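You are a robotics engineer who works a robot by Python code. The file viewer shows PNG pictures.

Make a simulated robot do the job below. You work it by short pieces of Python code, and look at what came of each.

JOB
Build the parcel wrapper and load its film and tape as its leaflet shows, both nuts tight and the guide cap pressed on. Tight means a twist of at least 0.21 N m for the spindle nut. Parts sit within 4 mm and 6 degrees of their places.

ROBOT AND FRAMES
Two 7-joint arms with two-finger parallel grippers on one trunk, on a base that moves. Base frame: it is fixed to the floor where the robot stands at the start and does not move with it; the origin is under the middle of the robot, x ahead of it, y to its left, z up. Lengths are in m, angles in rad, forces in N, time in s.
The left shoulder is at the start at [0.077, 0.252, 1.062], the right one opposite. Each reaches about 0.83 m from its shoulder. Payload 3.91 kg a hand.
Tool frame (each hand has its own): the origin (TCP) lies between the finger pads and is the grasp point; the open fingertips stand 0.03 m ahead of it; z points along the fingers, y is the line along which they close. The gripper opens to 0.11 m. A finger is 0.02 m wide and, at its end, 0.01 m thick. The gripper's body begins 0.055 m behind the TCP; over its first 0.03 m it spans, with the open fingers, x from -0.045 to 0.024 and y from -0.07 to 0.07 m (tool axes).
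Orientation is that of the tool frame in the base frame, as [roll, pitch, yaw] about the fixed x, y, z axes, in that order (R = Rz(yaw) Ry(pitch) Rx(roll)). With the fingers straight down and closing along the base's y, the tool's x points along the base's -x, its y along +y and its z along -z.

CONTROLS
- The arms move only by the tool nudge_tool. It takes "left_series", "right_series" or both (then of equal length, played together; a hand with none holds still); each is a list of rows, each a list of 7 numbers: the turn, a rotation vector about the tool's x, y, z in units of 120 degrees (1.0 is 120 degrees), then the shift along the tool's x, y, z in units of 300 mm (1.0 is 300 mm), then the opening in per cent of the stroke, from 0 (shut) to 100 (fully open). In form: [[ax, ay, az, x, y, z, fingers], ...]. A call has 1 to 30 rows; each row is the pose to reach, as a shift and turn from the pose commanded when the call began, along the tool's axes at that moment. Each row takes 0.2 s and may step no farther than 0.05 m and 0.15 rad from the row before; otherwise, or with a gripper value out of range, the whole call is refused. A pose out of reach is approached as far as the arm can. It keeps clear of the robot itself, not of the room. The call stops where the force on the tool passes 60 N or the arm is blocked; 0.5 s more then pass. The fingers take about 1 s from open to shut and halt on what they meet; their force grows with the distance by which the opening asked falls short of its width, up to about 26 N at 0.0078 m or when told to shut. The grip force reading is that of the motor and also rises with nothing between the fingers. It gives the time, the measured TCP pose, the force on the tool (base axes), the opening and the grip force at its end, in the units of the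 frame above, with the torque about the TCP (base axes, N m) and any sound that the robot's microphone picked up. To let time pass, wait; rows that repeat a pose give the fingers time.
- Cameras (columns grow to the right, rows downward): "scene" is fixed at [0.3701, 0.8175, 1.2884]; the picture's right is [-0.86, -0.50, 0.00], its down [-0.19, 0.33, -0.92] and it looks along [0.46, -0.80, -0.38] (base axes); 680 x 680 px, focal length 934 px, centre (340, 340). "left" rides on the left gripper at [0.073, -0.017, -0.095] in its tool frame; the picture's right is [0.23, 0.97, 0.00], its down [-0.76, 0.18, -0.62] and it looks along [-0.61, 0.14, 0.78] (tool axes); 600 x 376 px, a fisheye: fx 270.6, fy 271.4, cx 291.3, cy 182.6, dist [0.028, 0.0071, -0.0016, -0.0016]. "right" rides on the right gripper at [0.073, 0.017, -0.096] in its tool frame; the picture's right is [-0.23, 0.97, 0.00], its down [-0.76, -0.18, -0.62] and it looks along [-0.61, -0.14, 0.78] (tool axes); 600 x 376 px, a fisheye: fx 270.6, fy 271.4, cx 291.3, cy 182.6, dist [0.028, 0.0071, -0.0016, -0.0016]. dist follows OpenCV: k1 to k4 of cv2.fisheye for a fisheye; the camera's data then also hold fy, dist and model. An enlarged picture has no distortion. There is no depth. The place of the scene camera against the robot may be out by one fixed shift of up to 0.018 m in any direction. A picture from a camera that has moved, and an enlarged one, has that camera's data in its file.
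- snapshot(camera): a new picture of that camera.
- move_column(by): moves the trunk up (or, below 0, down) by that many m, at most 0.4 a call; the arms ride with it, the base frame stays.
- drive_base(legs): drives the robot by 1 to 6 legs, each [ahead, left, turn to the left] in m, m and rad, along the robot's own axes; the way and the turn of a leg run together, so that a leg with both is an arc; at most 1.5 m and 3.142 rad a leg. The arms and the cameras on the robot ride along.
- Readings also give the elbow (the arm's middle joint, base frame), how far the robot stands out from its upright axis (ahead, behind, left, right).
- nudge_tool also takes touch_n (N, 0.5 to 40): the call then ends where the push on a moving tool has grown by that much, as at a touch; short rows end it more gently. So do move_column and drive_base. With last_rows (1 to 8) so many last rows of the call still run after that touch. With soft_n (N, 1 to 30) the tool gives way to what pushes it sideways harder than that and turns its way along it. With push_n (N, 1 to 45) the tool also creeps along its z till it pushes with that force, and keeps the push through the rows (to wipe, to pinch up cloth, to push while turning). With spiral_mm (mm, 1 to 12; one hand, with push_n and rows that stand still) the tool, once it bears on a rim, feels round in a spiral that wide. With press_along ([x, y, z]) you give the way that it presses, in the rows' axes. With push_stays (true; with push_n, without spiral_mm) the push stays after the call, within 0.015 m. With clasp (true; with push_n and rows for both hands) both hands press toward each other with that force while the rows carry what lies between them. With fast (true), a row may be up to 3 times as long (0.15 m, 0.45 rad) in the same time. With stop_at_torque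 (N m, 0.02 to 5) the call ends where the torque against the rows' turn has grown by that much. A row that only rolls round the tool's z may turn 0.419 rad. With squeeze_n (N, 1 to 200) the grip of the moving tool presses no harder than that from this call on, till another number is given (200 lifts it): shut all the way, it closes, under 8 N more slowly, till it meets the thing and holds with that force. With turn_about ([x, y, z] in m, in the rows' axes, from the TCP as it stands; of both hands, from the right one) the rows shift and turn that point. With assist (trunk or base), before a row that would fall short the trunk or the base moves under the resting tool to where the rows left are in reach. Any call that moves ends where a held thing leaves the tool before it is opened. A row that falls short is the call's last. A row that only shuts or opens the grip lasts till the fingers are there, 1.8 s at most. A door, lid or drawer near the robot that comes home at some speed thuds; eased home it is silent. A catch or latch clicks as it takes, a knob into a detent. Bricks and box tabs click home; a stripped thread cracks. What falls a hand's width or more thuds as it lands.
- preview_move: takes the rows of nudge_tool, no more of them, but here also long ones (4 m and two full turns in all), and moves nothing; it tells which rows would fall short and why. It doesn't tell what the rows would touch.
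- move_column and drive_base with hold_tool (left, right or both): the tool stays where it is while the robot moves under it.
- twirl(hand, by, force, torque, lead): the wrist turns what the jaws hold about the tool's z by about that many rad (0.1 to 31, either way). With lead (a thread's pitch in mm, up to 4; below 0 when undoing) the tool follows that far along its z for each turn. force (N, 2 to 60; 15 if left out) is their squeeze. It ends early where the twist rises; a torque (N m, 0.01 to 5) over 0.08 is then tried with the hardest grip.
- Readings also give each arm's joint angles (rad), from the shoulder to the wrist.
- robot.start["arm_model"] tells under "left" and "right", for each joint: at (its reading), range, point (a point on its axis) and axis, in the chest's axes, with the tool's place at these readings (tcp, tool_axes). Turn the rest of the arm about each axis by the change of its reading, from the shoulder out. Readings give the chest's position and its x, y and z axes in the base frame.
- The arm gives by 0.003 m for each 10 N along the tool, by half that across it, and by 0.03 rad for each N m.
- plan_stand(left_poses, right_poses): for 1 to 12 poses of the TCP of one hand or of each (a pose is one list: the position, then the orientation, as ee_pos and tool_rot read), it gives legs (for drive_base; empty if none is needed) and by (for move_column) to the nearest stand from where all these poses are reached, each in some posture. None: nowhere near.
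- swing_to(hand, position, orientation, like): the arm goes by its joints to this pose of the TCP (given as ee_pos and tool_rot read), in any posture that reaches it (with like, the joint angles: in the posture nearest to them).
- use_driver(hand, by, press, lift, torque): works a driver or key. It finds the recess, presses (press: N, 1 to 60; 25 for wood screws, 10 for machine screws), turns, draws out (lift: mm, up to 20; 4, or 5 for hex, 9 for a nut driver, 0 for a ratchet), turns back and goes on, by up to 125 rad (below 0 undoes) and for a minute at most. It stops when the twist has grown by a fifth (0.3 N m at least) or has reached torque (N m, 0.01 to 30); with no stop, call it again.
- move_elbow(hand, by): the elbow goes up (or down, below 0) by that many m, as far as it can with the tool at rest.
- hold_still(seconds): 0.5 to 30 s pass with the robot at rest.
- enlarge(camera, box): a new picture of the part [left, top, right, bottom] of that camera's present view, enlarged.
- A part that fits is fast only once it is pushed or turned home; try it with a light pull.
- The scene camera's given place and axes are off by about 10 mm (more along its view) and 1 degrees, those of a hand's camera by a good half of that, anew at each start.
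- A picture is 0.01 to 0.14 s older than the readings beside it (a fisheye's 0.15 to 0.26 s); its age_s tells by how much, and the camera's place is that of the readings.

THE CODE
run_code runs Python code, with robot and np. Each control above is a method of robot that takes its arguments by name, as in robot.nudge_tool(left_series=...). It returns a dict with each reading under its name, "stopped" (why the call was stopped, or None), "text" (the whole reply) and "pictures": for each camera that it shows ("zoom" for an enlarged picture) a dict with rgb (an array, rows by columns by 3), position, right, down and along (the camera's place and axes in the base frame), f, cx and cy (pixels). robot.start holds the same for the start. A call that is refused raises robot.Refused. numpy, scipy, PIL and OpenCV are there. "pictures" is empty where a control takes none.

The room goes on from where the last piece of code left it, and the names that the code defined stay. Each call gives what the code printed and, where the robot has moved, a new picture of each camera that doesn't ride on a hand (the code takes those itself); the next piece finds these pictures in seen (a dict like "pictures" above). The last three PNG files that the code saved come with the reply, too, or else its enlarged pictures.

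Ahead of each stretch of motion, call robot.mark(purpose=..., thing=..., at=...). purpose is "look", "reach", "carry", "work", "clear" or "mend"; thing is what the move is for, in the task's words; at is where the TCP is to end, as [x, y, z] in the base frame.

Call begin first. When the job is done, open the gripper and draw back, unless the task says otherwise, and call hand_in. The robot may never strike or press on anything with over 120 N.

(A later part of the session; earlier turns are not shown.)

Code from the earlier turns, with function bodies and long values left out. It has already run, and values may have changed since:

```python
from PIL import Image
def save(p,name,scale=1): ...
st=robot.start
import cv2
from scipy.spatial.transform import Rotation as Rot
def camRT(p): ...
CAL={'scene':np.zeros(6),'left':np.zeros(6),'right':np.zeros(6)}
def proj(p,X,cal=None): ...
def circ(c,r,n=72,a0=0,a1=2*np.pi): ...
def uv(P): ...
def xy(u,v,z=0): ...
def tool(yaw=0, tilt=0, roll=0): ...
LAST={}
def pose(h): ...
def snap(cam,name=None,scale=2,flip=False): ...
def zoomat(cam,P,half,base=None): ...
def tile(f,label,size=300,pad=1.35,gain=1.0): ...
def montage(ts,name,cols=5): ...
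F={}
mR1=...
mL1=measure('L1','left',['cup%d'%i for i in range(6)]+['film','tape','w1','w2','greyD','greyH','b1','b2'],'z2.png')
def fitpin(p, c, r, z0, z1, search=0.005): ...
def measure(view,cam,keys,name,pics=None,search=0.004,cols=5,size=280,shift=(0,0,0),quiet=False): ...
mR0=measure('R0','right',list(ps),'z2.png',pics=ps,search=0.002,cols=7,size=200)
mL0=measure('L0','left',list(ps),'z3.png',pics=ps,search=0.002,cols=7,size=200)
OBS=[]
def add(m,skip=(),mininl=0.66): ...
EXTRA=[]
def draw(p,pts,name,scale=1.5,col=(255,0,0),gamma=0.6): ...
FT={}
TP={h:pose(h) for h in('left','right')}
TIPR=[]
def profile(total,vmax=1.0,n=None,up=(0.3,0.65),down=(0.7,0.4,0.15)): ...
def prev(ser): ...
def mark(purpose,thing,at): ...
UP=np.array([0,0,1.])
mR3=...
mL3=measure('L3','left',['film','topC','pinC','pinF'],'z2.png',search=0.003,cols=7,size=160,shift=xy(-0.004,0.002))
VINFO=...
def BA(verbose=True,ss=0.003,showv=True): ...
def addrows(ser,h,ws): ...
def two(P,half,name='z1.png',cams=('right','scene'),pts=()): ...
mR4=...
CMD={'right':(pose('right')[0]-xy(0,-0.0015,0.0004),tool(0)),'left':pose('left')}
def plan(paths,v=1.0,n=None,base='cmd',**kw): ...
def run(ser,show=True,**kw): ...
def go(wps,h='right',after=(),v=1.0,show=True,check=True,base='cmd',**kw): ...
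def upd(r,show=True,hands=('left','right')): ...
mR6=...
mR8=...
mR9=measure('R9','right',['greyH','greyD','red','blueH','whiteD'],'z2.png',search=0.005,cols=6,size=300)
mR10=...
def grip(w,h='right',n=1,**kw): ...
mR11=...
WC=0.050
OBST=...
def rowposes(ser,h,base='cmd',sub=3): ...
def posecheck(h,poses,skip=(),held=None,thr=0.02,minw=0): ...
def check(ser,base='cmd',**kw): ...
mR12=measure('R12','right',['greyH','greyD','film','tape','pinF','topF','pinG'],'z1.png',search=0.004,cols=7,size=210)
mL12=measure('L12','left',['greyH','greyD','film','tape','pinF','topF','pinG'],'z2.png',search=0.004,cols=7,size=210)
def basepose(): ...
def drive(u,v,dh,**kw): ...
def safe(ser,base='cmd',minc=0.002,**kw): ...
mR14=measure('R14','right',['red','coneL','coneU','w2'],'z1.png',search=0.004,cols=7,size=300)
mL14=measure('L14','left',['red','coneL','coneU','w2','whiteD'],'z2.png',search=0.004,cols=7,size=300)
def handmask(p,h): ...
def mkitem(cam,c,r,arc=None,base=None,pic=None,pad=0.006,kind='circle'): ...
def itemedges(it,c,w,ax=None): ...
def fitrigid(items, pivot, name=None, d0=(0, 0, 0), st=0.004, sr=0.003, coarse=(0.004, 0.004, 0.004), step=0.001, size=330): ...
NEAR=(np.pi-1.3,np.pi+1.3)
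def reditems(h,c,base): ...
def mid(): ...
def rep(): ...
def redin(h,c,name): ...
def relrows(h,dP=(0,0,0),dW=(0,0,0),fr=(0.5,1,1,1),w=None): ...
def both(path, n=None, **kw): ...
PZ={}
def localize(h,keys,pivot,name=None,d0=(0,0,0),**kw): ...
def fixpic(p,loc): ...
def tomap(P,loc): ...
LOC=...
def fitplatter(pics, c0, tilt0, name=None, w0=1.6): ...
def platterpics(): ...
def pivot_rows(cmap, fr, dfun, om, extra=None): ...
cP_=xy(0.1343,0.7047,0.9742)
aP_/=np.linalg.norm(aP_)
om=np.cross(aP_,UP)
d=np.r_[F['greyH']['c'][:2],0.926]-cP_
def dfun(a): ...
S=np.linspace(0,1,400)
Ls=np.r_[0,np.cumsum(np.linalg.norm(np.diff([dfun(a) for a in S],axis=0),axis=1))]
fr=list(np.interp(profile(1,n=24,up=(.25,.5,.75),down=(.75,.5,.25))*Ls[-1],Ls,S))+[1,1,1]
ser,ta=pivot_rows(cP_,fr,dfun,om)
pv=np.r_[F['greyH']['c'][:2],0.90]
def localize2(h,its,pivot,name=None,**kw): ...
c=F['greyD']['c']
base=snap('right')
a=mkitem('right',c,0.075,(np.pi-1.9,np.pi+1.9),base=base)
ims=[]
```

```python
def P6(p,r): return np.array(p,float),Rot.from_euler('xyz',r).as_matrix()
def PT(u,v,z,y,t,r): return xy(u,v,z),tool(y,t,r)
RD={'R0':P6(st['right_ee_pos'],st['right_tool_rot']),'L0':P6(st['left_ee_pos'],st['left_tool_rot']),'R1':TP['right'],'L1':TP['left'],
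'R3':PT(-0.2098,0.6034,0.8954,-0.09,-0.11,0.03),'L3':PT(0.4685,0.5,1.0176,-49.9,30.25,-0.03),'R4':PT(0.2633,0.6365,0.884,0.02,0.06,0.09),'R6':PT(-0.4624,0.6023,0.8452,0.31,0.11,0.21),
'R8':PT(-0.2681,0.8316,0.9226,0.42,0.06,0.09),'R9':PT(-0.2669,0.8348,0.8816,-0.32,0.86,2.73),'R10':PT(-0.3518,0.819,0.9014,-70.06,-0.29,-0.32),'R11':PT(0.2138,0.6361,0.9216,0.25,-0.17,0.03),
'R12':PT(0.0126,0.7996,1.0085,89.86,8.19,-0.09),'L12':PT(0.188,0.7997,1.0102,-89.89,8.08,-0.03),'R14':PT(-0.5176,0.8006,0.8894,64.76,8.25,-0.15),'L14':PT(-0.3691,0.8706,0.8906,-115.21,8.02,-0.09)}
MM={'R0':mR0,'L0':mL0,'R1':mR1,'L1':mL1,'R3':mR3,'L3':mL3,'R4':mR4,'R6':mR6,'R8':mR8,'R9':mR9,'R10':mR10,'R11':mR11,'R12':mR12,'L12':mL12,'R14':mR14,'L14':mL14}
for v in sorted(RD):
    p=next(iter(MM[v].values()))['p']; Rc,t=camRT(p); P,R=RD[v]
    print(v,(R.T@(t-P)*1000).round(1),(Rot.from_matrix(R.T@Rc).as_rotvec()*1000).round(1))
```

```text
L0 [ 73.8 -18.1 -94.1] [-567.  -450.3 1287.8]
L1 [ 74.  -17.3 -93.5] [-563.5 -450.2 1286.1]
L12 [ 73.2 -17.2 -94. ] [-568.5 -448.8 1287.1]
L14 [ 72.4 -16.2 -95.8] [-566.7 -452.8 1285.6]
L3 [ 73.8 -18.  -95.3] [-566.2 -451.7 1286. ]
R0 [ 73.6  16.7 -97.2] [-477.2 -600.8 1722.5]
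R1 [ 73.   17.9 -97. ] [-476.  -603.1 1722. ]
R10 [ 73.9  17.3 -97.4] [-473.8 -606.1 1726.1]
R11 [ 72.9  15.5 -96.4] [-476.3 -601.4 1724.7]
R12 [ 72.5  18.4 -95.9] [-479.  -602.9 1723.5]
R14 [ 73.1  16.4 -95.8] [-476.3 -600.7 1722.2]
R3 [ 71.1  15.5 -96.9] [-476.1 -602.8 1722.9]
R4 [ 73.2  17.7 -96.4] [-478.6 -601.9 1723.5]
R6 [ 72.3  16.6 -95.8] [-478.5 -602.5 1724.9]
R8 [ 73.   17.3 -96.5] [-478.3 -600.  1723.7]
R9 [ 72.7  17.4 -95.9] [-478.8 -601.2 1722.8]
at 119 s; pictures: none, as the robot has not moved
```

```python
import copy
BK=(copy.deepcopy(F),copy.deepcopy(CAL),list(OBS),dict(VINFO),list(EXTRA))
NOM={}
for h,c in(('left','L'),('right','R')):
    ts=[];rs=[]
    for v in RD:
        if v[0]!=c: continue
        Rc,t=camRT(next(iter(MM[v].values()))['p']); P,R=RD[v]; ts.append(R.T@(t-P)); rs.append(R.T@Rc)
    NOM[h]=(np.mean(ts,0),Rot.from_matrix(np.array(rs)).mean().as_matrix()); print(h,NOM[h][0])
def trial(mode):
    F.clear();F.update(copy.deepcopy(BK[0])); CAL.update(copy.deepcopy(BK[1])); OBS[:]=list(BK[2]); EXTRA[:]=[]
    add({k:mR9[k] for k in['red','blueH']}); add({k:mR10[k] for k in['coneL','coneU','w2']}); add({k:mR11[k] for k in['pinG','pinF','topF','pinT','topT']})
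    add({k:mR14[k] for k in['coneL','coneU','w2']}); add({k:mL14[k] for k in['coneL','w2']})
    OBS[:]=[dict(o) for o in OBS if o['view'] in RD or o['view']=='S0']
    if mode=='tcp':
        for o in OBS:
            if o['view'] in RD: P,R=RD[o['view']]; t,Rc=NOM[o['p']['cam']]; o['RT']=(R@Rc,P+R@t)
    for v in RD: VINFO[v]=(1,0.0012,0.0008)
    VINFO['R1']=VINFO['L1']=(1,0.003,0.004)
    BA(verbose=False)
print('GIVEN'); trial('given'); print('TCP'); trial('tcp')
F.clear();F.update(copy.deepcopy(BK[0])); CAL.update(copy.deepcopy(BK[1])); OBS[:]=list(BK[2]); EXTRA[:]=list(BK[4]); VINFO.update(BK[3])
```

```text
left [ 0.0734 -0.0174 -0.0945]
right [ 0.0728  0.017  -0.0965]
GIVEN
scene [ -3.7   6.2   7.5 -12.2   1.5  12.3] +- [0.8 1.  0.9 0.9 1.7 1.3]
left [ 6.6  0.7 -6.8 -0.1  6.8 -2.7] +- [1.3 1.2 1.3 0.7 1.5 1.3]
right [ 8.1  2.9  7.9 -4.7 -7.2 -0.1] +- [0.8 0.9 0.9 0.5 1.2 1.4]
cost 37.6 rms 0.35 bad []
L0 shift uvz [0.  0.6 0.6] rot [-0.5 -0.5  2.2]
L1 shift uvz [-1.3 -1.1  0.9] rot [-1.5 -1.2 -0.7]
L12 shift uvz [-0.7 -0.4  0. ] rot [-0.1  0.4 -2. ]
L14 shift uvz [ 1.1  0.6 -0.8] rot [-0.5  0.4 -0.4]
L3 shift uvz [0.1 0.  0.1] rot [ 0.2 -0.1  0.5]
R0 shift uvz [-0.5  1.   0.5] rot [-0.8 -0.4 -0.3]
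R1 shift uvz [-2.2 -1.4  0.5] rot [-0.2  0.9 -1.2]
R10 shift uvz [-0.9  0.4 -0.4] rot [-0.2  0.3  1. ]
R11 shift uvz [ 0.1 -0.2 -0.3] rot [0.2 0.2 0.3]
R12 shift uvz [ 1.1  0.8 -0.3] rot [ 1.2 -0.5 -0.7]
R14 shift uvz [-0.6 -0.5  0.2] rot [0.1 0.3 0.1]
R3 shift uvz [ 0.7 -1.  -0.2] rot [ 0.4 -0.4  0.3]
R4 shift uvz [-0.1 -0.2  0.3] rot [ 0.  -0.1 -0.6]
R6 shift uvz [ 0.7 -0.6  0.1] rot [0.1 0.2 0.4]
R8 shift uvz [-0.2 -0.4 -0.8] rot [-0.2 -0.7 -0.7]
R9 shift uvz [-0.5  0.   0.6] rot [-0.1 -0.5  0.4]
S0 shift uvz [-0.  0. -0.] rot [-0.  0. -0.]
TCP
scene [ -3.9   7.2   8.4 -13.4   0.8  12.5] +- [0.8 1.  0.9 1.  1.7 1.3]
left [ 7.1  0.4 -5.3  0.2  7.9 -2.6] +- [1.3 1.2 1.2 0.7 1.5 1.3]
right [ 7.8  2.5  9.1 -4.6 -6.9 -0.2] +- [0.8 0.9 0.9 0.5 1.2 1.4]
cost 37.2 rms 0.35 bad []
L0 shift uvz [-0.4  0.1 -0. ] rot [-0.   0.1  1.2]
L1 shift uvz [-1.6 -1.9 -0.5] rot [-0.5 -3.3 -0.3]
L12 shift uvz [-0.7  0.3 -0.7] rot [-1.3  0.4 -1.6]
L14 shift uvz [0.3 0.6 0.3] rot [-0.   0.1 -0.1]
L3 shift uvz [ 0.  -0.4  0.4] rot [ 0.4 -0.5  0.2]
R0 shift uvz [0.3 0.2 0.6] rot [-0.5 -0.1  0.4]
R1 shift uvz [-1.2 -1.6  1. ] rot [-0.  -0.7 -0.4]
R10 shift uvz [ 0.6 -0.4  0.9] rot [ 0.3 -0.3 -0.7]
R11 shift uvz [-0.8 -0.1 -0.2] rot [ 0.4  0.  -0.2]
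R12 shift uvz [ 1.4 -0.  -0.5] rot [ 1.6  0.1 -0.5]
R14 shift uvz [-1.1 -0.7 -1. ] rot [ 0.1 -0.1  0.7]
R3 shift uvz [-0.6  0.7  0.2] rot [ 0.2 -1.4  0.4]
R4 shift uvz [0.8 0.2 0.4] rot [-0.2  0.2 -0.5]
R6 shift uvz [ 0.3 -0.3 -0. ] rot [0.1 0.1 0.2]
R8 shift uvz [ 0.2 -0.6 -0.9] rot [ 0.3  0.3 -0.6]
R9 shift uvz [-0.2  0.3 -0. ] rot [-0.  -0.   0.8]
S0 shift uvz [-0.  0. -0.] rot [-0.  0. -0.]
at 119 s; pictures: none, as the robot has not moved
```

```python
NOM['left']=(np.array([0.0733,-0.0173,-0.0947]),NOM['left'][1])
def fuse2(h,rd,p):
    Rc,t=camRT(p); tn,Rn=NOM[h]; R2=Rc@Rn.T; P,R=rd
    Rf=Rot.from_matrix(np.array([R,R2])).mean().as_matrix(); return (P+t-Rf@tn)/2,Rf
def setcam(p,h,PR):
    P,R=PR; tn,Rn=NOM[h]; Rc=R@Rn; p['position']=P+R@tn; p['right'],p['down'],p['along']=Rc.T; return p
FUS={}
def rawpose(h): return np.array(LAST[h+'_ee_pos'],float),Rot.from_euler('xyz',LAST[h+'_tool_rot']).as_matrix()
def pose(h):
    key=(LAST['time_s'],tuple(LAST[h+'_ee_pos']))
    if FUS.get(h,(None,))[0]!=key:
        p=robot.snapshot(camera=h)['pictures'][h]; p['cam']=h; FUS[h]=(key,fuse2(h,rawpose(h),p),p)
        if h+'_ee_pos' not in LAST: pass
    return FUS[h][1][0].copy(),FUS[h][1][1].copy()
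def snap(cam,name=None,scale=2):
    p=robot.snapshot(camera=cam)['pictures'][cam]; p['cam']=cam
    if cam!='scene': setcam(p,cam,pose(cam))
    if name: save(p,name,scale)
    return p
_zoomat=zoomat
def zoomat(cam,P,half,base=None):
    p=_zoomat(cam,P,half,base)
    if p is not None and cam!='scene': setcam(p,cam,pose(cam))
    return p
# redo the adjustment with fused poses
add({k:mR9[k] for k in['red','blueH']}); add({k:mR10[k] for k in['coneL','coneU','w2']}); add({k:mR11[k] for k in['pinG','pinF','topF','pinT','topT']})
add({k:mR14[k] for k in['coneL','coneU','w2']}); add({k:mL14[k] for k in['coneL','w2']})
OBS[:]=[dict(o) for o in OBS if o['view'] not in('R2','L2') and o['k']!='tape']
for o in OBS:
    if o['view'] in RD:
        h=o['p']['cam']; P,R=fuse2(h,RD[o['view']],o['p']); o['RT']=(R@NOM[h][1],P+R@NOM[h][0])
for v in RD: VINFO[v]=(1,0.0009,0.00045)
VINFO['R1']=VINFO['L1']=(1,0.003,0.004); VINFO['R5']=VINFO['R7']=(1,0.0012,0.0007)
TIPR[:]=[(h,s,x,NOM[h][1],NOM[h][0],d) for h,s,x,_,_,d in TIPR]
BA(verbose=True)
```

```text
scene [ -3.8   6.6   8.2 -12.8   0.3  11.8] +- [0.7 0.7 0.9 0.6 0.9 0.8]
left [ 5.9 -0.1 -6.5  0.4  7.7 -3.1] +- [1.1 0.9 0.9 0.2 0.5 0.7]
right [ 7.6  2.9  8.3 -4.7 -6.5 -0.8] +- [0.7 0.7 0.6 0.2 0.5 0.7]
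cost 46.1 rms 0.39 bad []
L0 shift uvz [-0.2  0.1  0.2] rot [-0.2  0.   1.4]
L1 shift uvz [-1.9 -1.6  0.4] rot [-0.5 -1.7 -0.4]
L12 shift uvz [-0.4 -0.  -0.2] rot [-0.3 -0.  -1.8]
L14 shift uvz [ 0.6  0.3 -0.3] rot [-0.4  0.4 -0.4]
L3 shift uvz [ 0.  -0.2  0.1] rot [ 0.2 -0.2  0.3]
R0 shift uvz [-0.1  0.4  0.4] rot [-0.9 -0.2 -0.1]
R1 shift uvz [-1.6 -1.5  0.8] rot [-0.   0.1 -1.1]
R10 shift uvz [-0.1  0.   0.2] rot [ 0.1 -0.1  0.1]
R11 shift uvz [-0.2 -0.2 -0.2] rot [ 0.4  0.1 -0.1]
R12 shift uvz [ 1.2  0.5 -0.2] rot [ 0.7 -0.2 -0.3]
R14 shift uvz [-0.6 -0.5 -0.4] rot [ 0.1 -0.3  0.3]
R3 shift uvz [ 0.  -0.1  0.1] rot [ 0.2 -0.7  0.1]
R4 shift uvz [0.4 0.1 0.3] rot [-0.2  0.2 -0.4]
R5 shift uvz [-0.3  0.4  0.4] rot [ 0.1 -0.3  0.8]
R6 shift uvz [ 0.3 -0.3  0. ] rot [0.1 0.2 0.4]
R7 shift uvz [-0.6 -0.  -0.3] rot [ 0.  -0.3 -0.1]
R8 shift uvz [ 0.  -0.5 -0.7] rot [ 0.1  0.1 -0.7]
R9 shift uvz [-0.2  0.2  0.3] rot [-0.2 -0.4  0.5]
S0 shift uvz [-0.  0. -0.] rot [-0.  0. -0.]
b1 [-0.211   0.6022  0.8199] [0.3 0.3 0.8] r 12.43 2
b2 [-0.261   0.6019  0.8199] [0.3 0.3 0.8] r 12.44 2
b3 [-0.3109  0.6017  0.8199] [0.3 0.3 0.8] r 12.46 3
b4 [-0.3608  0.6013  0.8199] [0.3 0.3 0.8] r 12.42 3
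b5 [-0.4107  0.601   0.8199] [0.3 0.3 0.8] r 12.42 2
b6 [-0.4607  0.6007  0.8199] [0.3 0.4 0.8] r 12.41 2
w1 [-0.2165  0.6771  0.821 ] [0.3 0.2 0.8] r 21.83 4
w2 [-0.2864  0.6766  0.821 ] [0.3 0.2 0.8] r 21.89 8
coneL [-0.3613  0.6762  0.841 ] [0.3 0.2 0.8] r 12.92 7
coneU [-0.4412  0.6758  0.841 ] [0.3 0.3 0.8] r 25.85 7
greyD [0.2117 0.637  0.8435] [0.3 0.3 0.9] r 75.08 1
greyH [0.2117 0.637  0.8886] [0.3 0.3 0.8] r 19.96 2
red [-0.4419  0.8354  0.8447] [0.4 0.5 0.9] r 64.65 3
whiteH [-0.5413  0.7051  0.8239] [0.3 0.3 0.8] r 13.89 5
whiteD [-0.5413  0.7051  0.8109] [0.3 0.3 0.8] r 44.89 4
blueH [-0.602   0.8446  0.8589] [0.4 0.5 0.9] r 13.90 4
yel [-0.6312  0.6846  0.9067] [0.5 0.7 0.9] r 10.80 3
nutA [-0.5258  0.6003  0.8215] [0.3 0.3 0.9] r 14.62 5
nutB [-0.6482  0.7626  0.8215] [0.4 0.5 0.9] r 14.66 3
film [0.1992 0.8025 0.8996] [0.3 0.3 0.8] r 21.89 5
cup0 [0.2648 0.637  0.813 ] [0.3 0.3 0.8] r 6.03 2
cup1 [0.2387 0.682  0.813 ] [0.3 0.3 0.8] r 6.12 1
cup2 [0.1867 0.682  0.813 ] [0.3 0.3 0.8] r 6.17 1
cup3 [0.1608 0.637  0.813 ] [0.3 0.3 0.8] r 5.92 3
cup4 [0.1869 0.5919 0.813 ] [0.3 0.3 0.8] r 6.07 2
cup5 [0.2388 0.592  0.813 ] [0.3 0.3 0.8] r 5.99 2
pinT [-0.0723  0.637   0.903 ] [ 0.3  0.2 20. ] r 3.92 6
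pinF [0.0524 0.677  0.9449] [ 0.3  0.2 20. ] r 3.90 8
pinG [0.0971 0.5821 0.9244] [ 0.3  0.3 20. ] r 3.91 7
pinC [0.2127 0.637  0.8631] [ 0.3  0.3 20. ] r 5.87 7
topT [-0.0723  0.6369  0.903 ] [0.3 0.2 0.8] r 2.89 4
topF [0.0524 0.677  0.9449] [0.3 0.2 0.8] r 2.89 4
topC [0.2127 0.637  0.8631] [0.3 0.3 0.8] r 4.55 6
pad [0.052  0.0215 0.0299] [0.1 0.2 0.8] r 18.07 1
greyH_39 [-0.2673  0.8316  0.857 ] [0.3 0.2 0.8] r 19.93 4
greyD_40 [-0.2673  0.8316  0.8121] [0.3 0.2 0.8] r 74.74 4
at 119 s; pictures: none, as the robot has not moved
```

```python
F['tape']['c']=xy(0.0355,0.8100,0.8490); F['tapeI']['c']=F['tape']['c'].copy()
for k,f_ in(('pinT','topT'),('pinF','topF'),('pinG','pinG'),('greyD','topC'),('greyH','topC'),('blueD','blueH'),('blueH','blueH'),('whiteD','whiteH'),('whiteH','whiteH'),('coneU','coneU'),('coneL','coneL'),('w1','w1'),('w2','w2'),('yel','yel'),('nutA','nutA'),('nutB','nutB'),('film','film'),('tape','tape'),('redped','red')):
    OBST[k]=(F[f_]['c'][:2].copy(),)+OBST[k][1:]
OBST.pop('red'); ZB=0.8068; ZP=0.8128; ZT=0.8008
pv=np.r_[F['greyH']['c'][:2],0.90]; c=F['greyD']['c']
for h,nm in(('left','z1.png'),('right','z2.png')):
    base=snap(h); a=mkitem(h,c,0.075,(np.pi-1.9,np.pi+1.9),base=base)
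    its=[a,mkitem(h,c-UP*0.005,0.075,(np.pi-0.8,np.pi+0.8),pic=a['p'])]
    if h=='right': its+=[mkitem(h,F['film']['c'],0.0219,base=base),mkitem(h,F['topF']['c'],0.0029,base=base)]
    LOC[h]=localize2(h,its,pv,nm,st=0.0007,sr=0.0012,coarse=(.0015,.0015,.001),step=0.0005)
def crossings(h,c,ax,p):
    # tool z at which the platter's lower rim meets each finger's inner edge, as seen
    P,R=pose(h); w=LAST[h+'_width']; it=dict(p=p,r=0.065,ang=np.linspace(np.pi-.6,np.pi+.6,200),kind='circle'); out=[]
    E=itemedges(it,c,0.0022*p['f']/0.15,ax)[0]; co=np.polyfit(E[:,0],E[:,1],2)
    for _ in range(3):
        k=np.abs(np.polyval(co,E[:,0])-E[:,1]); E=E[k<max(1.5,np.percentile(k,80))]; co=np.polyfit(E[:,0],E[:,1],2)
    zs=np.linspace(-0.01,0.045,551)
    for s in(-1,1):
        Q=proj(p,np.array([P+R@np.array([-.0095,s*(w/2+.0003),z]) for z in zs])); out.append((s,zs[np.abs(np.polyval(co,Q[:,0])-Q[:,1]).argmin()]))
    return out,E
ZC={('right',-1):.025,('right',1):.032,('left',-1):.025,('left',1):.0165}
def platter(name='z3.png'):
    def est():
        K=np.array([tomap(pose(h)[0]+pose(h)[1]@np.array([-.0095,s*(LAST[h+'_width']/2+.0003),z]),LOC[h]) for (h,s),z in ZC.items()])
        c0=K.mean(0); n=np.linalg.svd(K-c0)[2][2]; n*=np.sign(n[2]); return K,c0,n
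    pics={}
    for h in('left','right'):
        P,R=pose(h); p=zoomat(h,P+R@np.array([-0.012,0,0.02]),0.036); p['mask']=handmask(p,h); pics[h]=p
    for it in range(2):
        K,c0,n=est(); ims=[]
        for h in pics:
            cs,E=crossings(h,c0+LOC[h][0][:3],n,pics[h])
            for s,z in cs: ZC[h,s]=z
            P,R=pose(h); im=draw(pics[h],[P+R@np.array([-.0095,s*(LAST[h+'_width']/2+.0003),z]) for s,z in cs]+[P+R@np.array([x_,s*LAST[h+'_width']/2,.03]) for s in(-1,1) for x_ in(-.0095,.0095)],None,1.2)
            for e in E[::3]: cv2.circle(im,(int(e[0]*1.2),int(e[1]*1.2)),1,(0,255,0),-1)
            ims.append(im)
    K,c0,n=est(); Image.fromarray(np.hstack(ims)).save(name)
    print({k:round(v*1000,1) for k,v in ZC.items()},'radii',(np.linalg.norm(K-c0,axis=1)*1000).round(1),'off plane',((K-c0)@n*1000).round(1))
    print('platter',uv(c0),'axis deg',np.degrees(uv(n)[:2]).round(1),'hub',uv(F['greyH']['c'])); return c0,n
cP_,aP_=platter()
```

```text
shift uvz mm [-0.66 -0.87 -0.16] turn mrad [-0.  -0.1 -0. ] sd [0.1 0.2 0.5 1.2 1.2 1.2] inl ['64/68', '38/41']
shift uvz mm [ 0.07 -1.76  0.7 ] turn mrad [1.2 0.4 1.1] sd [0.1 0.1 0.2 0.9 0.8 0.5] inl ['60/67', '36/41', '160/160', '54/160']
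{('right', -1): np.float64(23.8), ('right', 1): np.float64(33.0), ('left', -1): np.float64(27.3), ('left', 1): np.float64(17.9)} radii [65.  65.5 65.5 64.9] off plane [ 0. -0.  0. -0.]
platter [0.2119 0.6367 0.9266] axis deg [ 2.5 -2. ] hub [0.2117 0.637  0.8886]
at 119 s; pictures: z1.png, z2.png, z3.png
```

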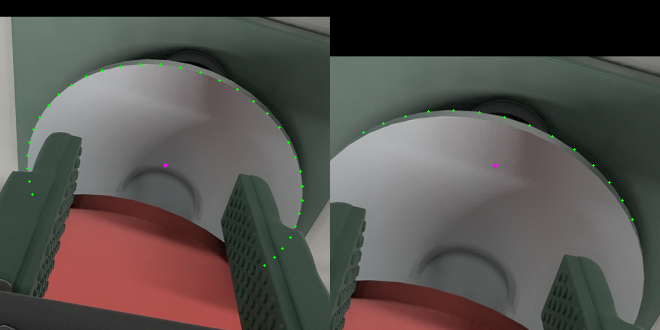

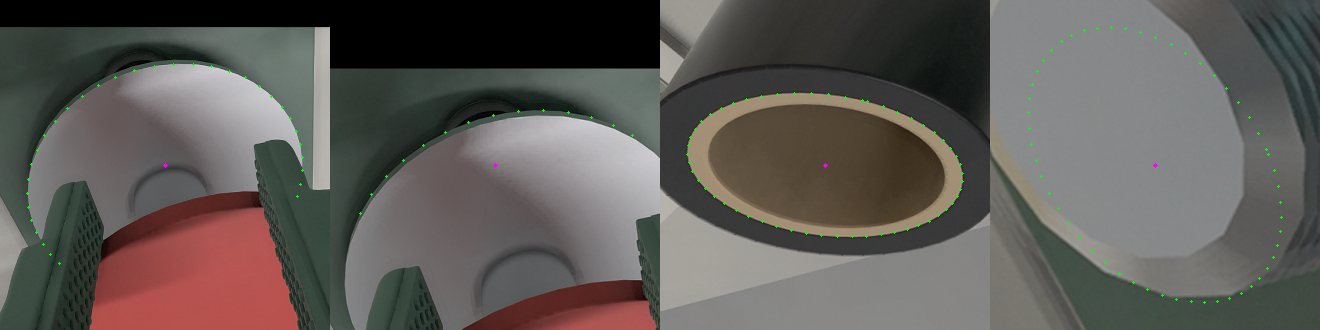

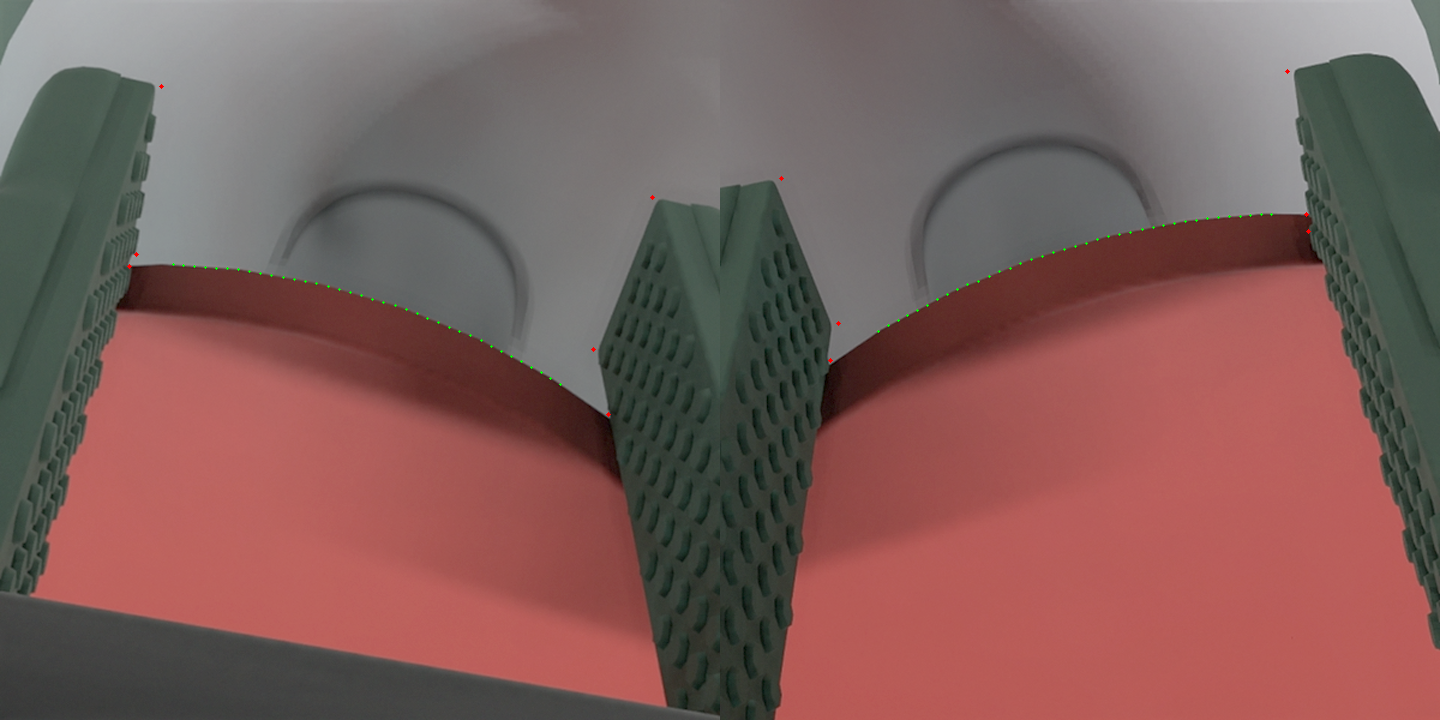

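```python
om=np.cross(UP+xy(np.radians(2.2),np.radians(-1.3)),UP); d=np.r_[F['greyH']['c'][:2],0.8880]-cP_
n=16; fr=list(profile(1,n=n,up=(.5,),down=(.6,.4)))
ser={}
for h in('left','right'):
    P,R=pose(h); ser[h+'_series']=[[float(x) for x in np.r_[R.T@(om*min(1,a/0.3))/np.radians(120),R.T@np.r_[d[:2]*min(1,a/0.3),d[2]*a]/0.3,WC/0.0011]] for a in fr]
P,R=pose('right'); ta=[float(x) for x in R.T@(cP_+LOC['right'][0][:3]-P)]
r=run(ser,push_n=18,clasp=True,turn_about=ta,touch_n=3.5); rep()
cP_,aP_=platter('z1.png')
```

```text
t 122.7 stopped: stopped in row 16 (left hand): the force on the tool changed by as much as was asked; the commanded pose now lies on the row's line, as far along as the tool got
  left uvz [0.2836 0.6401 0.9085] ytr [-90.86   7.7    9.72] F [ 3.  -0.3  0.2] M [0.06, 0.05, 0.01] w 0.0498 grip 0.1 q [ 1.88  1.12 -1.17  2.18  1.8  -1.75 -0.52] elb [0.55 0.49 1.03]
  right uvz [0.1399 0.6408 0.9158] ytr [91.16  5.57 -9.38] F [-1.7 -0.3  0.7] M [-0.06, -0.02, -0.07] w 0.0503 grip 0.3 q [ 2.02 -0.1  -1.34  1.53  1.61 -1.7   0.04] elb [-0.18  0.65  1.03]
  >> stops so far: 1, the hardest at 60 N | stopped in row 16 (left hand): the force on the tool changed by as much as was asked; the commanded pose now lies on the row's line, as far along as the tool got
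hands apart 0.1439 middle [0.2117 0.6404 0.9121] dz -0.0073
   left along 3.0 across -0.3 up 0.2
   right along -1.7 across -0.3 up 0.7
{('right', -1): np.float64(24.7), ('right', 1): np.float64(32.0), ('left', -1): np.float64(26.7), ('left', 1): np.float64(17.7)} radii [64.9 65.7 65.7 64.8] off plane [-0.3  0.3 -0.3  0.3]
platter [0.2119 0.6373 0.8882] axis deg [-0.   0.4] hub [0.2117 0.637  0.8886]
at 123 s; pictures: scene, z1.png
```

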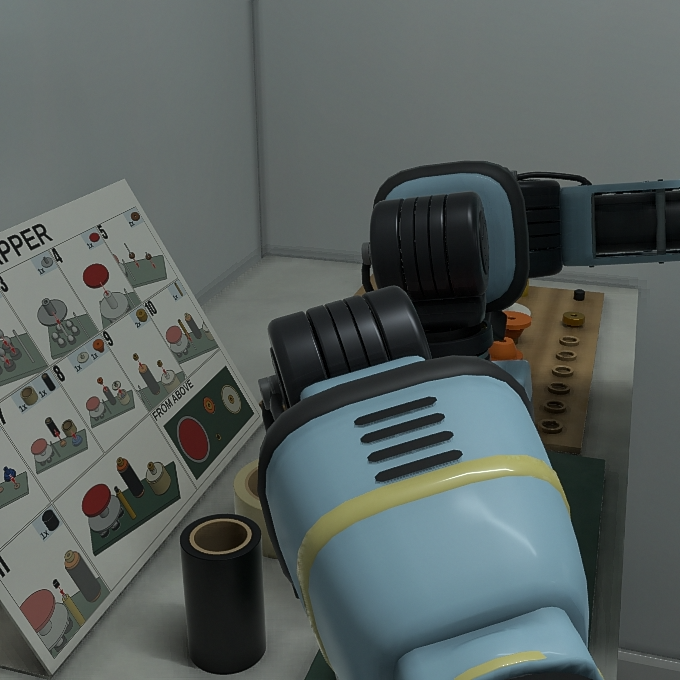

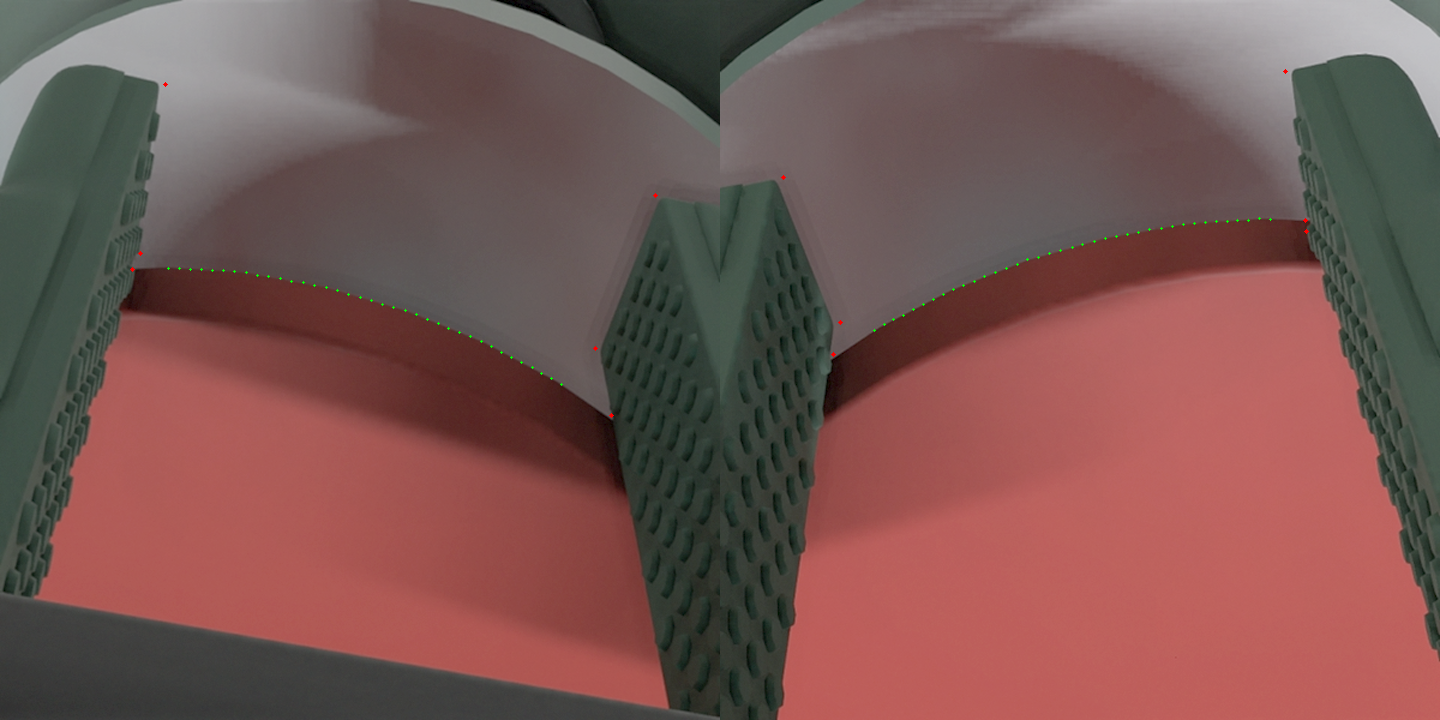

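```python
OBST['red']=(F['greyH']['c'][:2].copy(),0.065,0.8885,0.8967)
for h in CMD: CMD[h]=pose(h)
Pl,Rl=pose('left'); Pr,Rr=pose('right'); w1=F['w1']['c']
PARK=(xy(0.40,0.50,1.02),tool(-50,30))
mark('clear','red platter',Pr+xy(-0.01,0,0.02))
ser=plan({'left':[(Pl+xy(0.010,0,0.002),Rl,None,0.006),(Pl+xy(0.02,0,0.05),tool(-88,10,6),None,0.03),(xy(0.36,0.57,1.01),tool(-65,22),0.07,0.05),PARK+(0.08,)],
 'right':[(Pr+xy(-0.010,0,0.002),Rr,None,0.006),(Pr+xy(-0.014,0,0.085),tool(85,4,-4),None,0.04),(xy(-0.10,0.66,1.0),tool(35),0.062,0.08),(np.r_[w1[:2],0.93],tool(3),0.062,0.05),(np.r_[w1[:2],0.872],tool(0),0.062)]},up=(0.15,0.3,0.65))
ser=addrows(ser,'right',[None]*2); check(ser,thr=0.03); prev(ser)
```

```text
left near: [('red', 'finger', -1, '0/57'), ('greyD', 'finger', 30, '0/57')]
right near: [('red', 'finger', -1, '0/57'), ('w2', 'finger', 18, '51/57'), ('w1', 'finger', 19, '51/57'), ('pinF', 'finger', 23, '16/57'), ('pinG', 'finger', 24, '6/57')]
hand to hand min 0.057 at 0/57
preview: 19 rows; every row is in reach
at 123 s; pictures: scene
```

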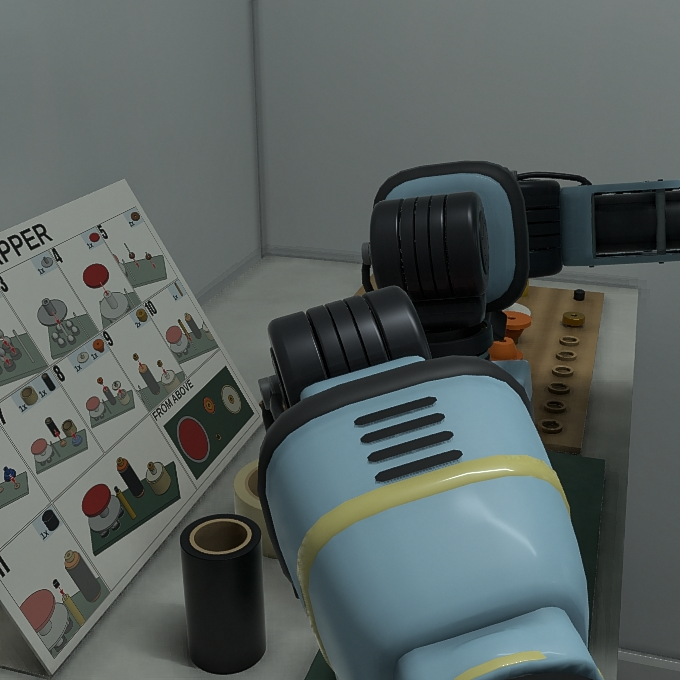

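```python
r=run(ser)
mark('reach','brown washer',np.r_[w1[:2],0.846])
mW=measure('R20','right',['w1','w2','coneL','topT','pinT'],'z1.png',search=0.003,cols=7,size=250)
F['red']['c']=np.r_[F['greyH']['c'][:2],0.8966]
mS=measure('S20','scene',['red','w1'],'z2.png',search=0.003,size=400)
p=zoomat('left',F['greyD']['c'],0.10); draw(p,[],'z3.png',1.4)
```

```text
t 126.7 stopped: None
  left uvz [0.4002 0.5002 1.0203] ytr [-49.74  30.28   0.45] F [ 0.1 -0.1 -0.4] M [0.0, 0.01, 0.0] w 0.0795 grip 0.0 q [ 2.13  2.17 -1.05  2.47  2.24 -1.42 -0.48] elb [0.55 0.16 1.08]
  right uvz [-0.2174  0.6778  0.8693] ytr [ 0.16 -0.19 -0.39] F [0.  0.4 0.1] M [-0.01, 0.01, 0.0] w 0.0619 grip 0.1 q [ 2.08  0.96 -1.52  2.17  1.55 -1.59  1.22] elb [-0.5   0.55  1.05]
  >> stops so far: 1, the hardest at 60 N
   err mm [0.2 0.2 0.3]
   err mm [-1.   0.8 -2.7]
w1 d(mm) [-1.2  0.5] r 22.07 inl 0.72 cov 1.00 ppmm 9.8
w2 d(mm) [-1.6  0.4] r 22.03 inl 0.83 cov 1.00 ppmm 8.9
coneL d(mm) [-2.2  0.5] r 13.04 inl 0.93 cov 1.00 ppmm 9.7
pinT d(mm) [-0.2  0.8] r 4.01 inl 0.94 cov 0.87 ppmm 3.2
red d(mm) [ 0.4 -1.3] r 64.58 inl 0.96 cov 1.00 ppmm 4.1
w1 d(mm) [-0.2  0. ] r 21.89 inl 0.63 cov 1.00 ppmm 6.2
at 127 s; pictures: scene, z1.png, z2.png, z3.png
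```

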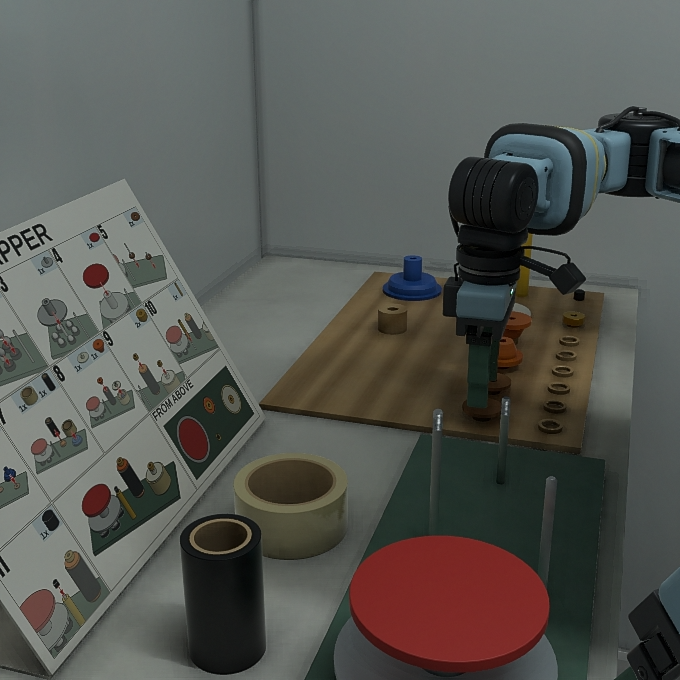

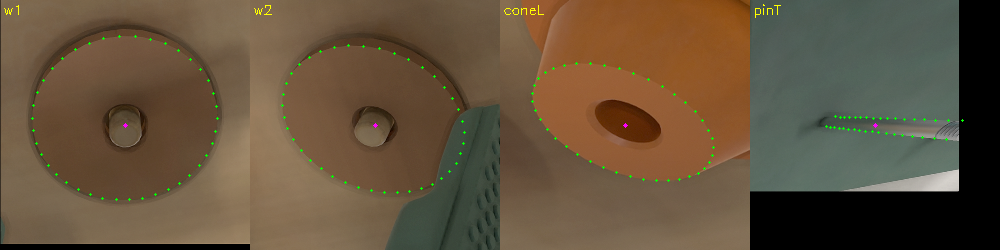

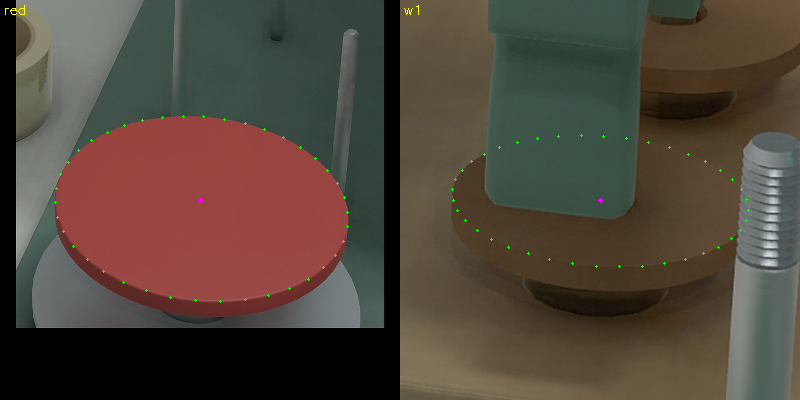

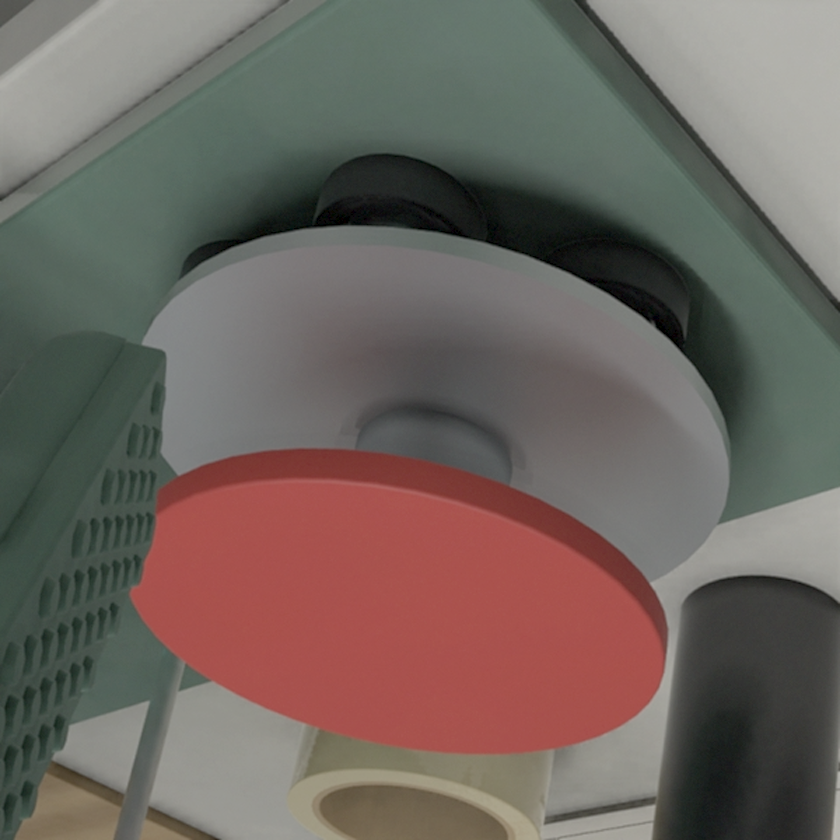

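```python
for k,r_ in(('w1',.0219),('w2',.0219),('coneL',.01293),('coneU',.0259),('whiteH',.0139),('whiteD',.0449),('blueH',.0139),('yel',.01085),('nutA',.01465),('nutB',.01465)): F[k]['r']=r_
def offs(h,keys,pivot,name='z1.png',c=0.002,st=0.002):
    base=snap(h); its=[mkitem(h,F[k]['c'],F[k]['r'],base=base) for k in keys]
    return fitrigid(its,pivot,name,st=st,sr=0.0015,coarse=(c,c,c),step=0.0007,size=260)[:3]
x=offs('right',['w1','w2','coneL'],F['w1']['c'])
g=F['w1']['c']+x+UP*(0.030-0.0055); print(uv(g))
r=go([(g,tool(0),0.054)],v=0.5,base='meas',touch_n=4)
if r['stopped'] is None:
    grip(0.040,n=2); two(F['w1']['c'],0.04,'z2.png')
```

```text
shift uvz mm [-1.11 -0.08  0.98] turn mrad [-0.7  0.8  0.5] sd [0.1 0.1 0.2 1.5 2.1 0.8] inl ['112/160', '103/104', '150/160']
[-0.2176  0.677   0.8465]
t 128.2 stopped: None
  right uvz [-0.2168  0.6772  0.8475] ytr [-0.09  0.05 -0.01] F [-0.2  1.  -0.3] M [-0.05, -0.02, 0.02] w 0.0542 grip 0.0 q [ 2.03  0.95 -1.54  2.17  1.49 -1.56  1.23] elb [-0.49  0.54  1.04]
  >> stops so far: 1, the hardest at 60 N
   err mm [-0.1  0.9 -1.7]
t 129.1 stopped: None
  right uvz [-0.2169  0.6773  0.8475] ytr [-0.15  0.05 -0.01] F [ 0.5  0.5 -0.3] M [0.04, -0.01, -0.01] w 0.0432 grip 10.1 q [ 2.03  0.95 -1.54  2.17  1.49 -1.56  1.23] elb [-0.49  0.54  1.04]
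  >> stops so far: 1, the hardest at 60 N
   err mm [-0.2  1.  -1.7]
at 129 s; pictures: scene, z1.png, z2.png
```

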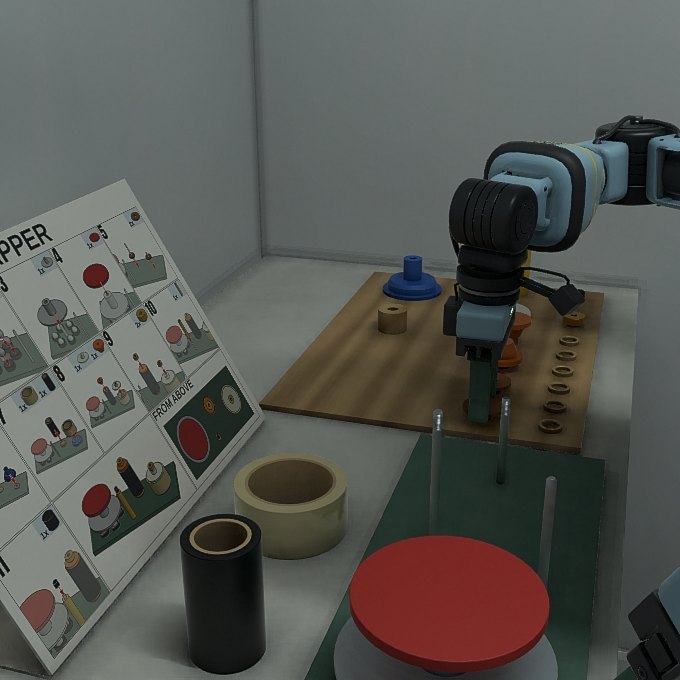

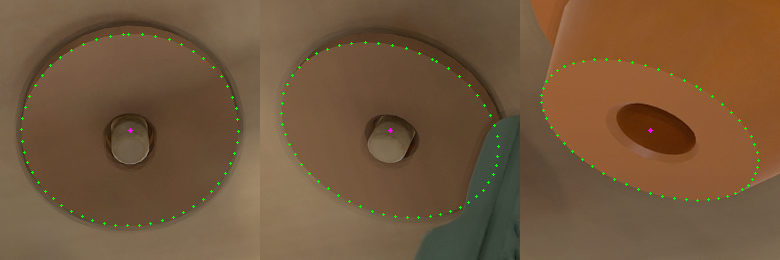

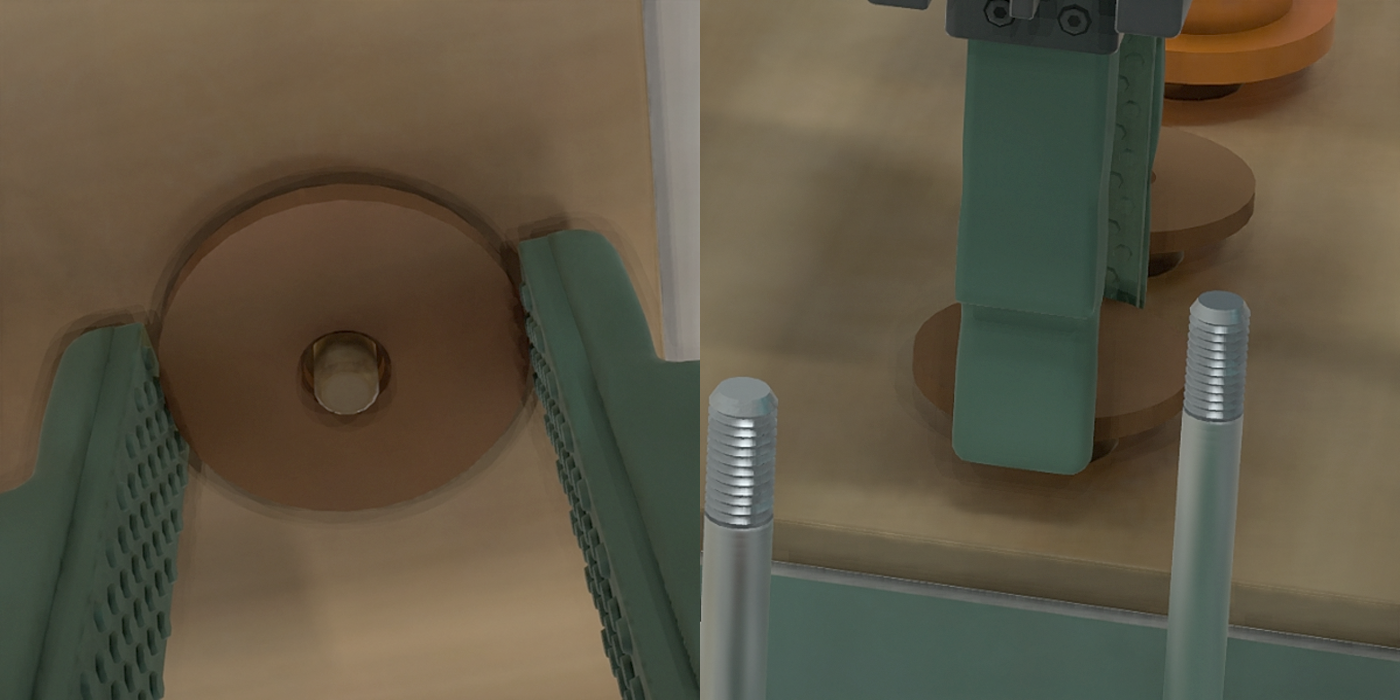

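```python
def heldfit(h,k,tl,name=None,sr=0.001,extra=()):
    # tl: where the rim's centre should be in the tool frame
    P,R=pose(h); c=P+R@np.array(tl); base=snap(h); a=mkitem(h,c,F[k]['r'],base=base)
    its=[a]+[mkitem(h,c+UP*dz,r_,arc,base=base) for dz,r_,arc in extra]
    x=fitrigid(its,c,name,st=np.array([.003,.003,.001]),sr=sr,coarse=(.003,.003,.001),step=0.0007,size=300)
    c=c+x[:3]; t=R.T@(c-P); print(k,'in tool mm',(t*1000).round(2)); return c,t,x[3:]
def align(h,k,tl,pin,cams=('scene',),zr=None,name='z1.png',sr=0.001,extra=(),arc=None):
    c,t,rot=heldfit(h,k,tl,'tmp.png',sr,extra); ts=[np.array(Image.open('tmp.png'))[:300,:300]]; pc=F[pin]['c']; A=[np.eye(2)/0.0008]; B=[(c-pc)[:2]/0.0008]; print('by pose',(uv(c-pc)[:2]*1000).round(2))
    for cam in (h,)+tuple(cams):
        base=snap(cam); z0,z1=(zr or {}).get(cam,(0.816,pc[2]-0.017))
        p=zoomat(cam,np.r_[pc[:2],(z0+z1)/2],(z1-z0)/2*0.9+0.008,base); o=None if p is None else fitpin(p,pc,F[pin]['r'],z0,z1,0.003)
        if o is None or o['inl']<0.5: print(cam,'pin not seen',o and o['inl']); continue
        ts.append(tile(o,cam+' pin',300))
        if cam==h: cc=c
        else:
            cc=c+fitrigid([mkitem(cam,c,F[k]['r'],arc,base=base)],c,'tmp.png',st=np.array([.003,.003,.001]),sr=sr,coarse=(.003,.003,0),step=0.0007,size=300)[:3]; ts.append(np.array(Image.open('tmp.png'))[:300,:300])
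        lat=(cc-pc)[:2]@o['n']-o['lat']; print(cam,'n',uv(o['n']).round(2),'pin lat %.2f'%(o['lat']*1000),'part-pin %.2f'%(lat*1000),'inl %.2f'%o['inl'])
        A.append(o['n'][None]/0.00025); B.append([lat/0.00025])
    d=np.linalg.lstsq(np.concatenate(A),np.concatenate(B),rcond=None)[0]; print('part - pin (u,v) mm',(uv(d)*1000).round(2),'rim z %.4f'%c[2]); montage(ts,name,4)
    return np.r_[d,0],c,t
for k in('pinT','pinF','pinG'): F[k]['r']=0.00391
c,tW,_=heldfit('right','w1',[0,0,0.0255],'z2.png')
P,R=CMD['right']; pt=F['topT']['c']; g=pt+UP*0.013-tool(0)@tW
mark('carry','brown washer',np.r_[g[:2],0.853])
ser=addrows(plan({'right':[(P+UP*0.07,None,None,0.045),(np.r_[g[:2],0.975]+xy(-0.03,0.008),None,None,0.03),(g+UP*0.012,tool(0),None,0.008),(g,tool(0),None)]},v=0.7),'right',[None]*2)
r=run(safe(ser,skip=['w1'],held=circ([0,0,tW[2]+0.003],0.022)+[tW[0],tW[1],0]))
dA,c,tW=align('right','w1',tW,'pinT',zr={'right':(0.816,0.86)})
```

```text
shift uvz mm [-0.09 -0.05 -0.08] turn mrad [ 0.  -0.1  0. ] sd [0.2 0.1 0.3 1.1 1.  1. ] inl ['91/99']
w1 in tool mm [ 0.05 -0.09 25.58]
right near: [('floor', 'finger', 12, '0/36'), ('floor', 'held', 14, '0/36'), ('w2', 'finger', 17, '0/36'), ('pinT', 'finger', 18, '30/36')]
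t 131.5 stopped: None
  right uvz [-0.0717  0.6376  0.9396] ytr [-0.15 -0.07 -0.27] F [-0.  -0.4 -0.7] M [0.0, 0.01, -0.01] w 0.0432 grip 10.1 q [ 2.22  0.52 -1.45  2.14  1.73 -1.66  1.65] elb [-0.38  0.63  1.09]
  >> stops so far: 1, the hardest at 60 N
   err mm [ 0.5  0.6 -2. ]
shift uvz mm [-0.12  0.11 -0.16] turn mrad [ 0.  -0.1  0. ] sd [0.2 0.1 0.3 1.1 1.  1. ] inl ['98/100']
w1 in tool mm [-0.06 -0.21 25.73]
by pose [0.5  0.63]
right n [0.98 0.18] pin lat -2.17 part-pin 2.78 inl 0.80
shift uvz mm [ 2.51 -0.26  1.18] turn mrad [ 0.2 -1.2  0. ] sd [0.8 2.5 1.2 4.9 1.  1. ] inl ['111/160']
scene n [0.1  0.99] pin lat -0.24 part-pin 0.92 inl 0.92
part - pin (u,v) mm [2.49 0.7 ] rim z 0.9138
at 132 s; pictures: scene, z2.png, tmp.png, z1.png
```

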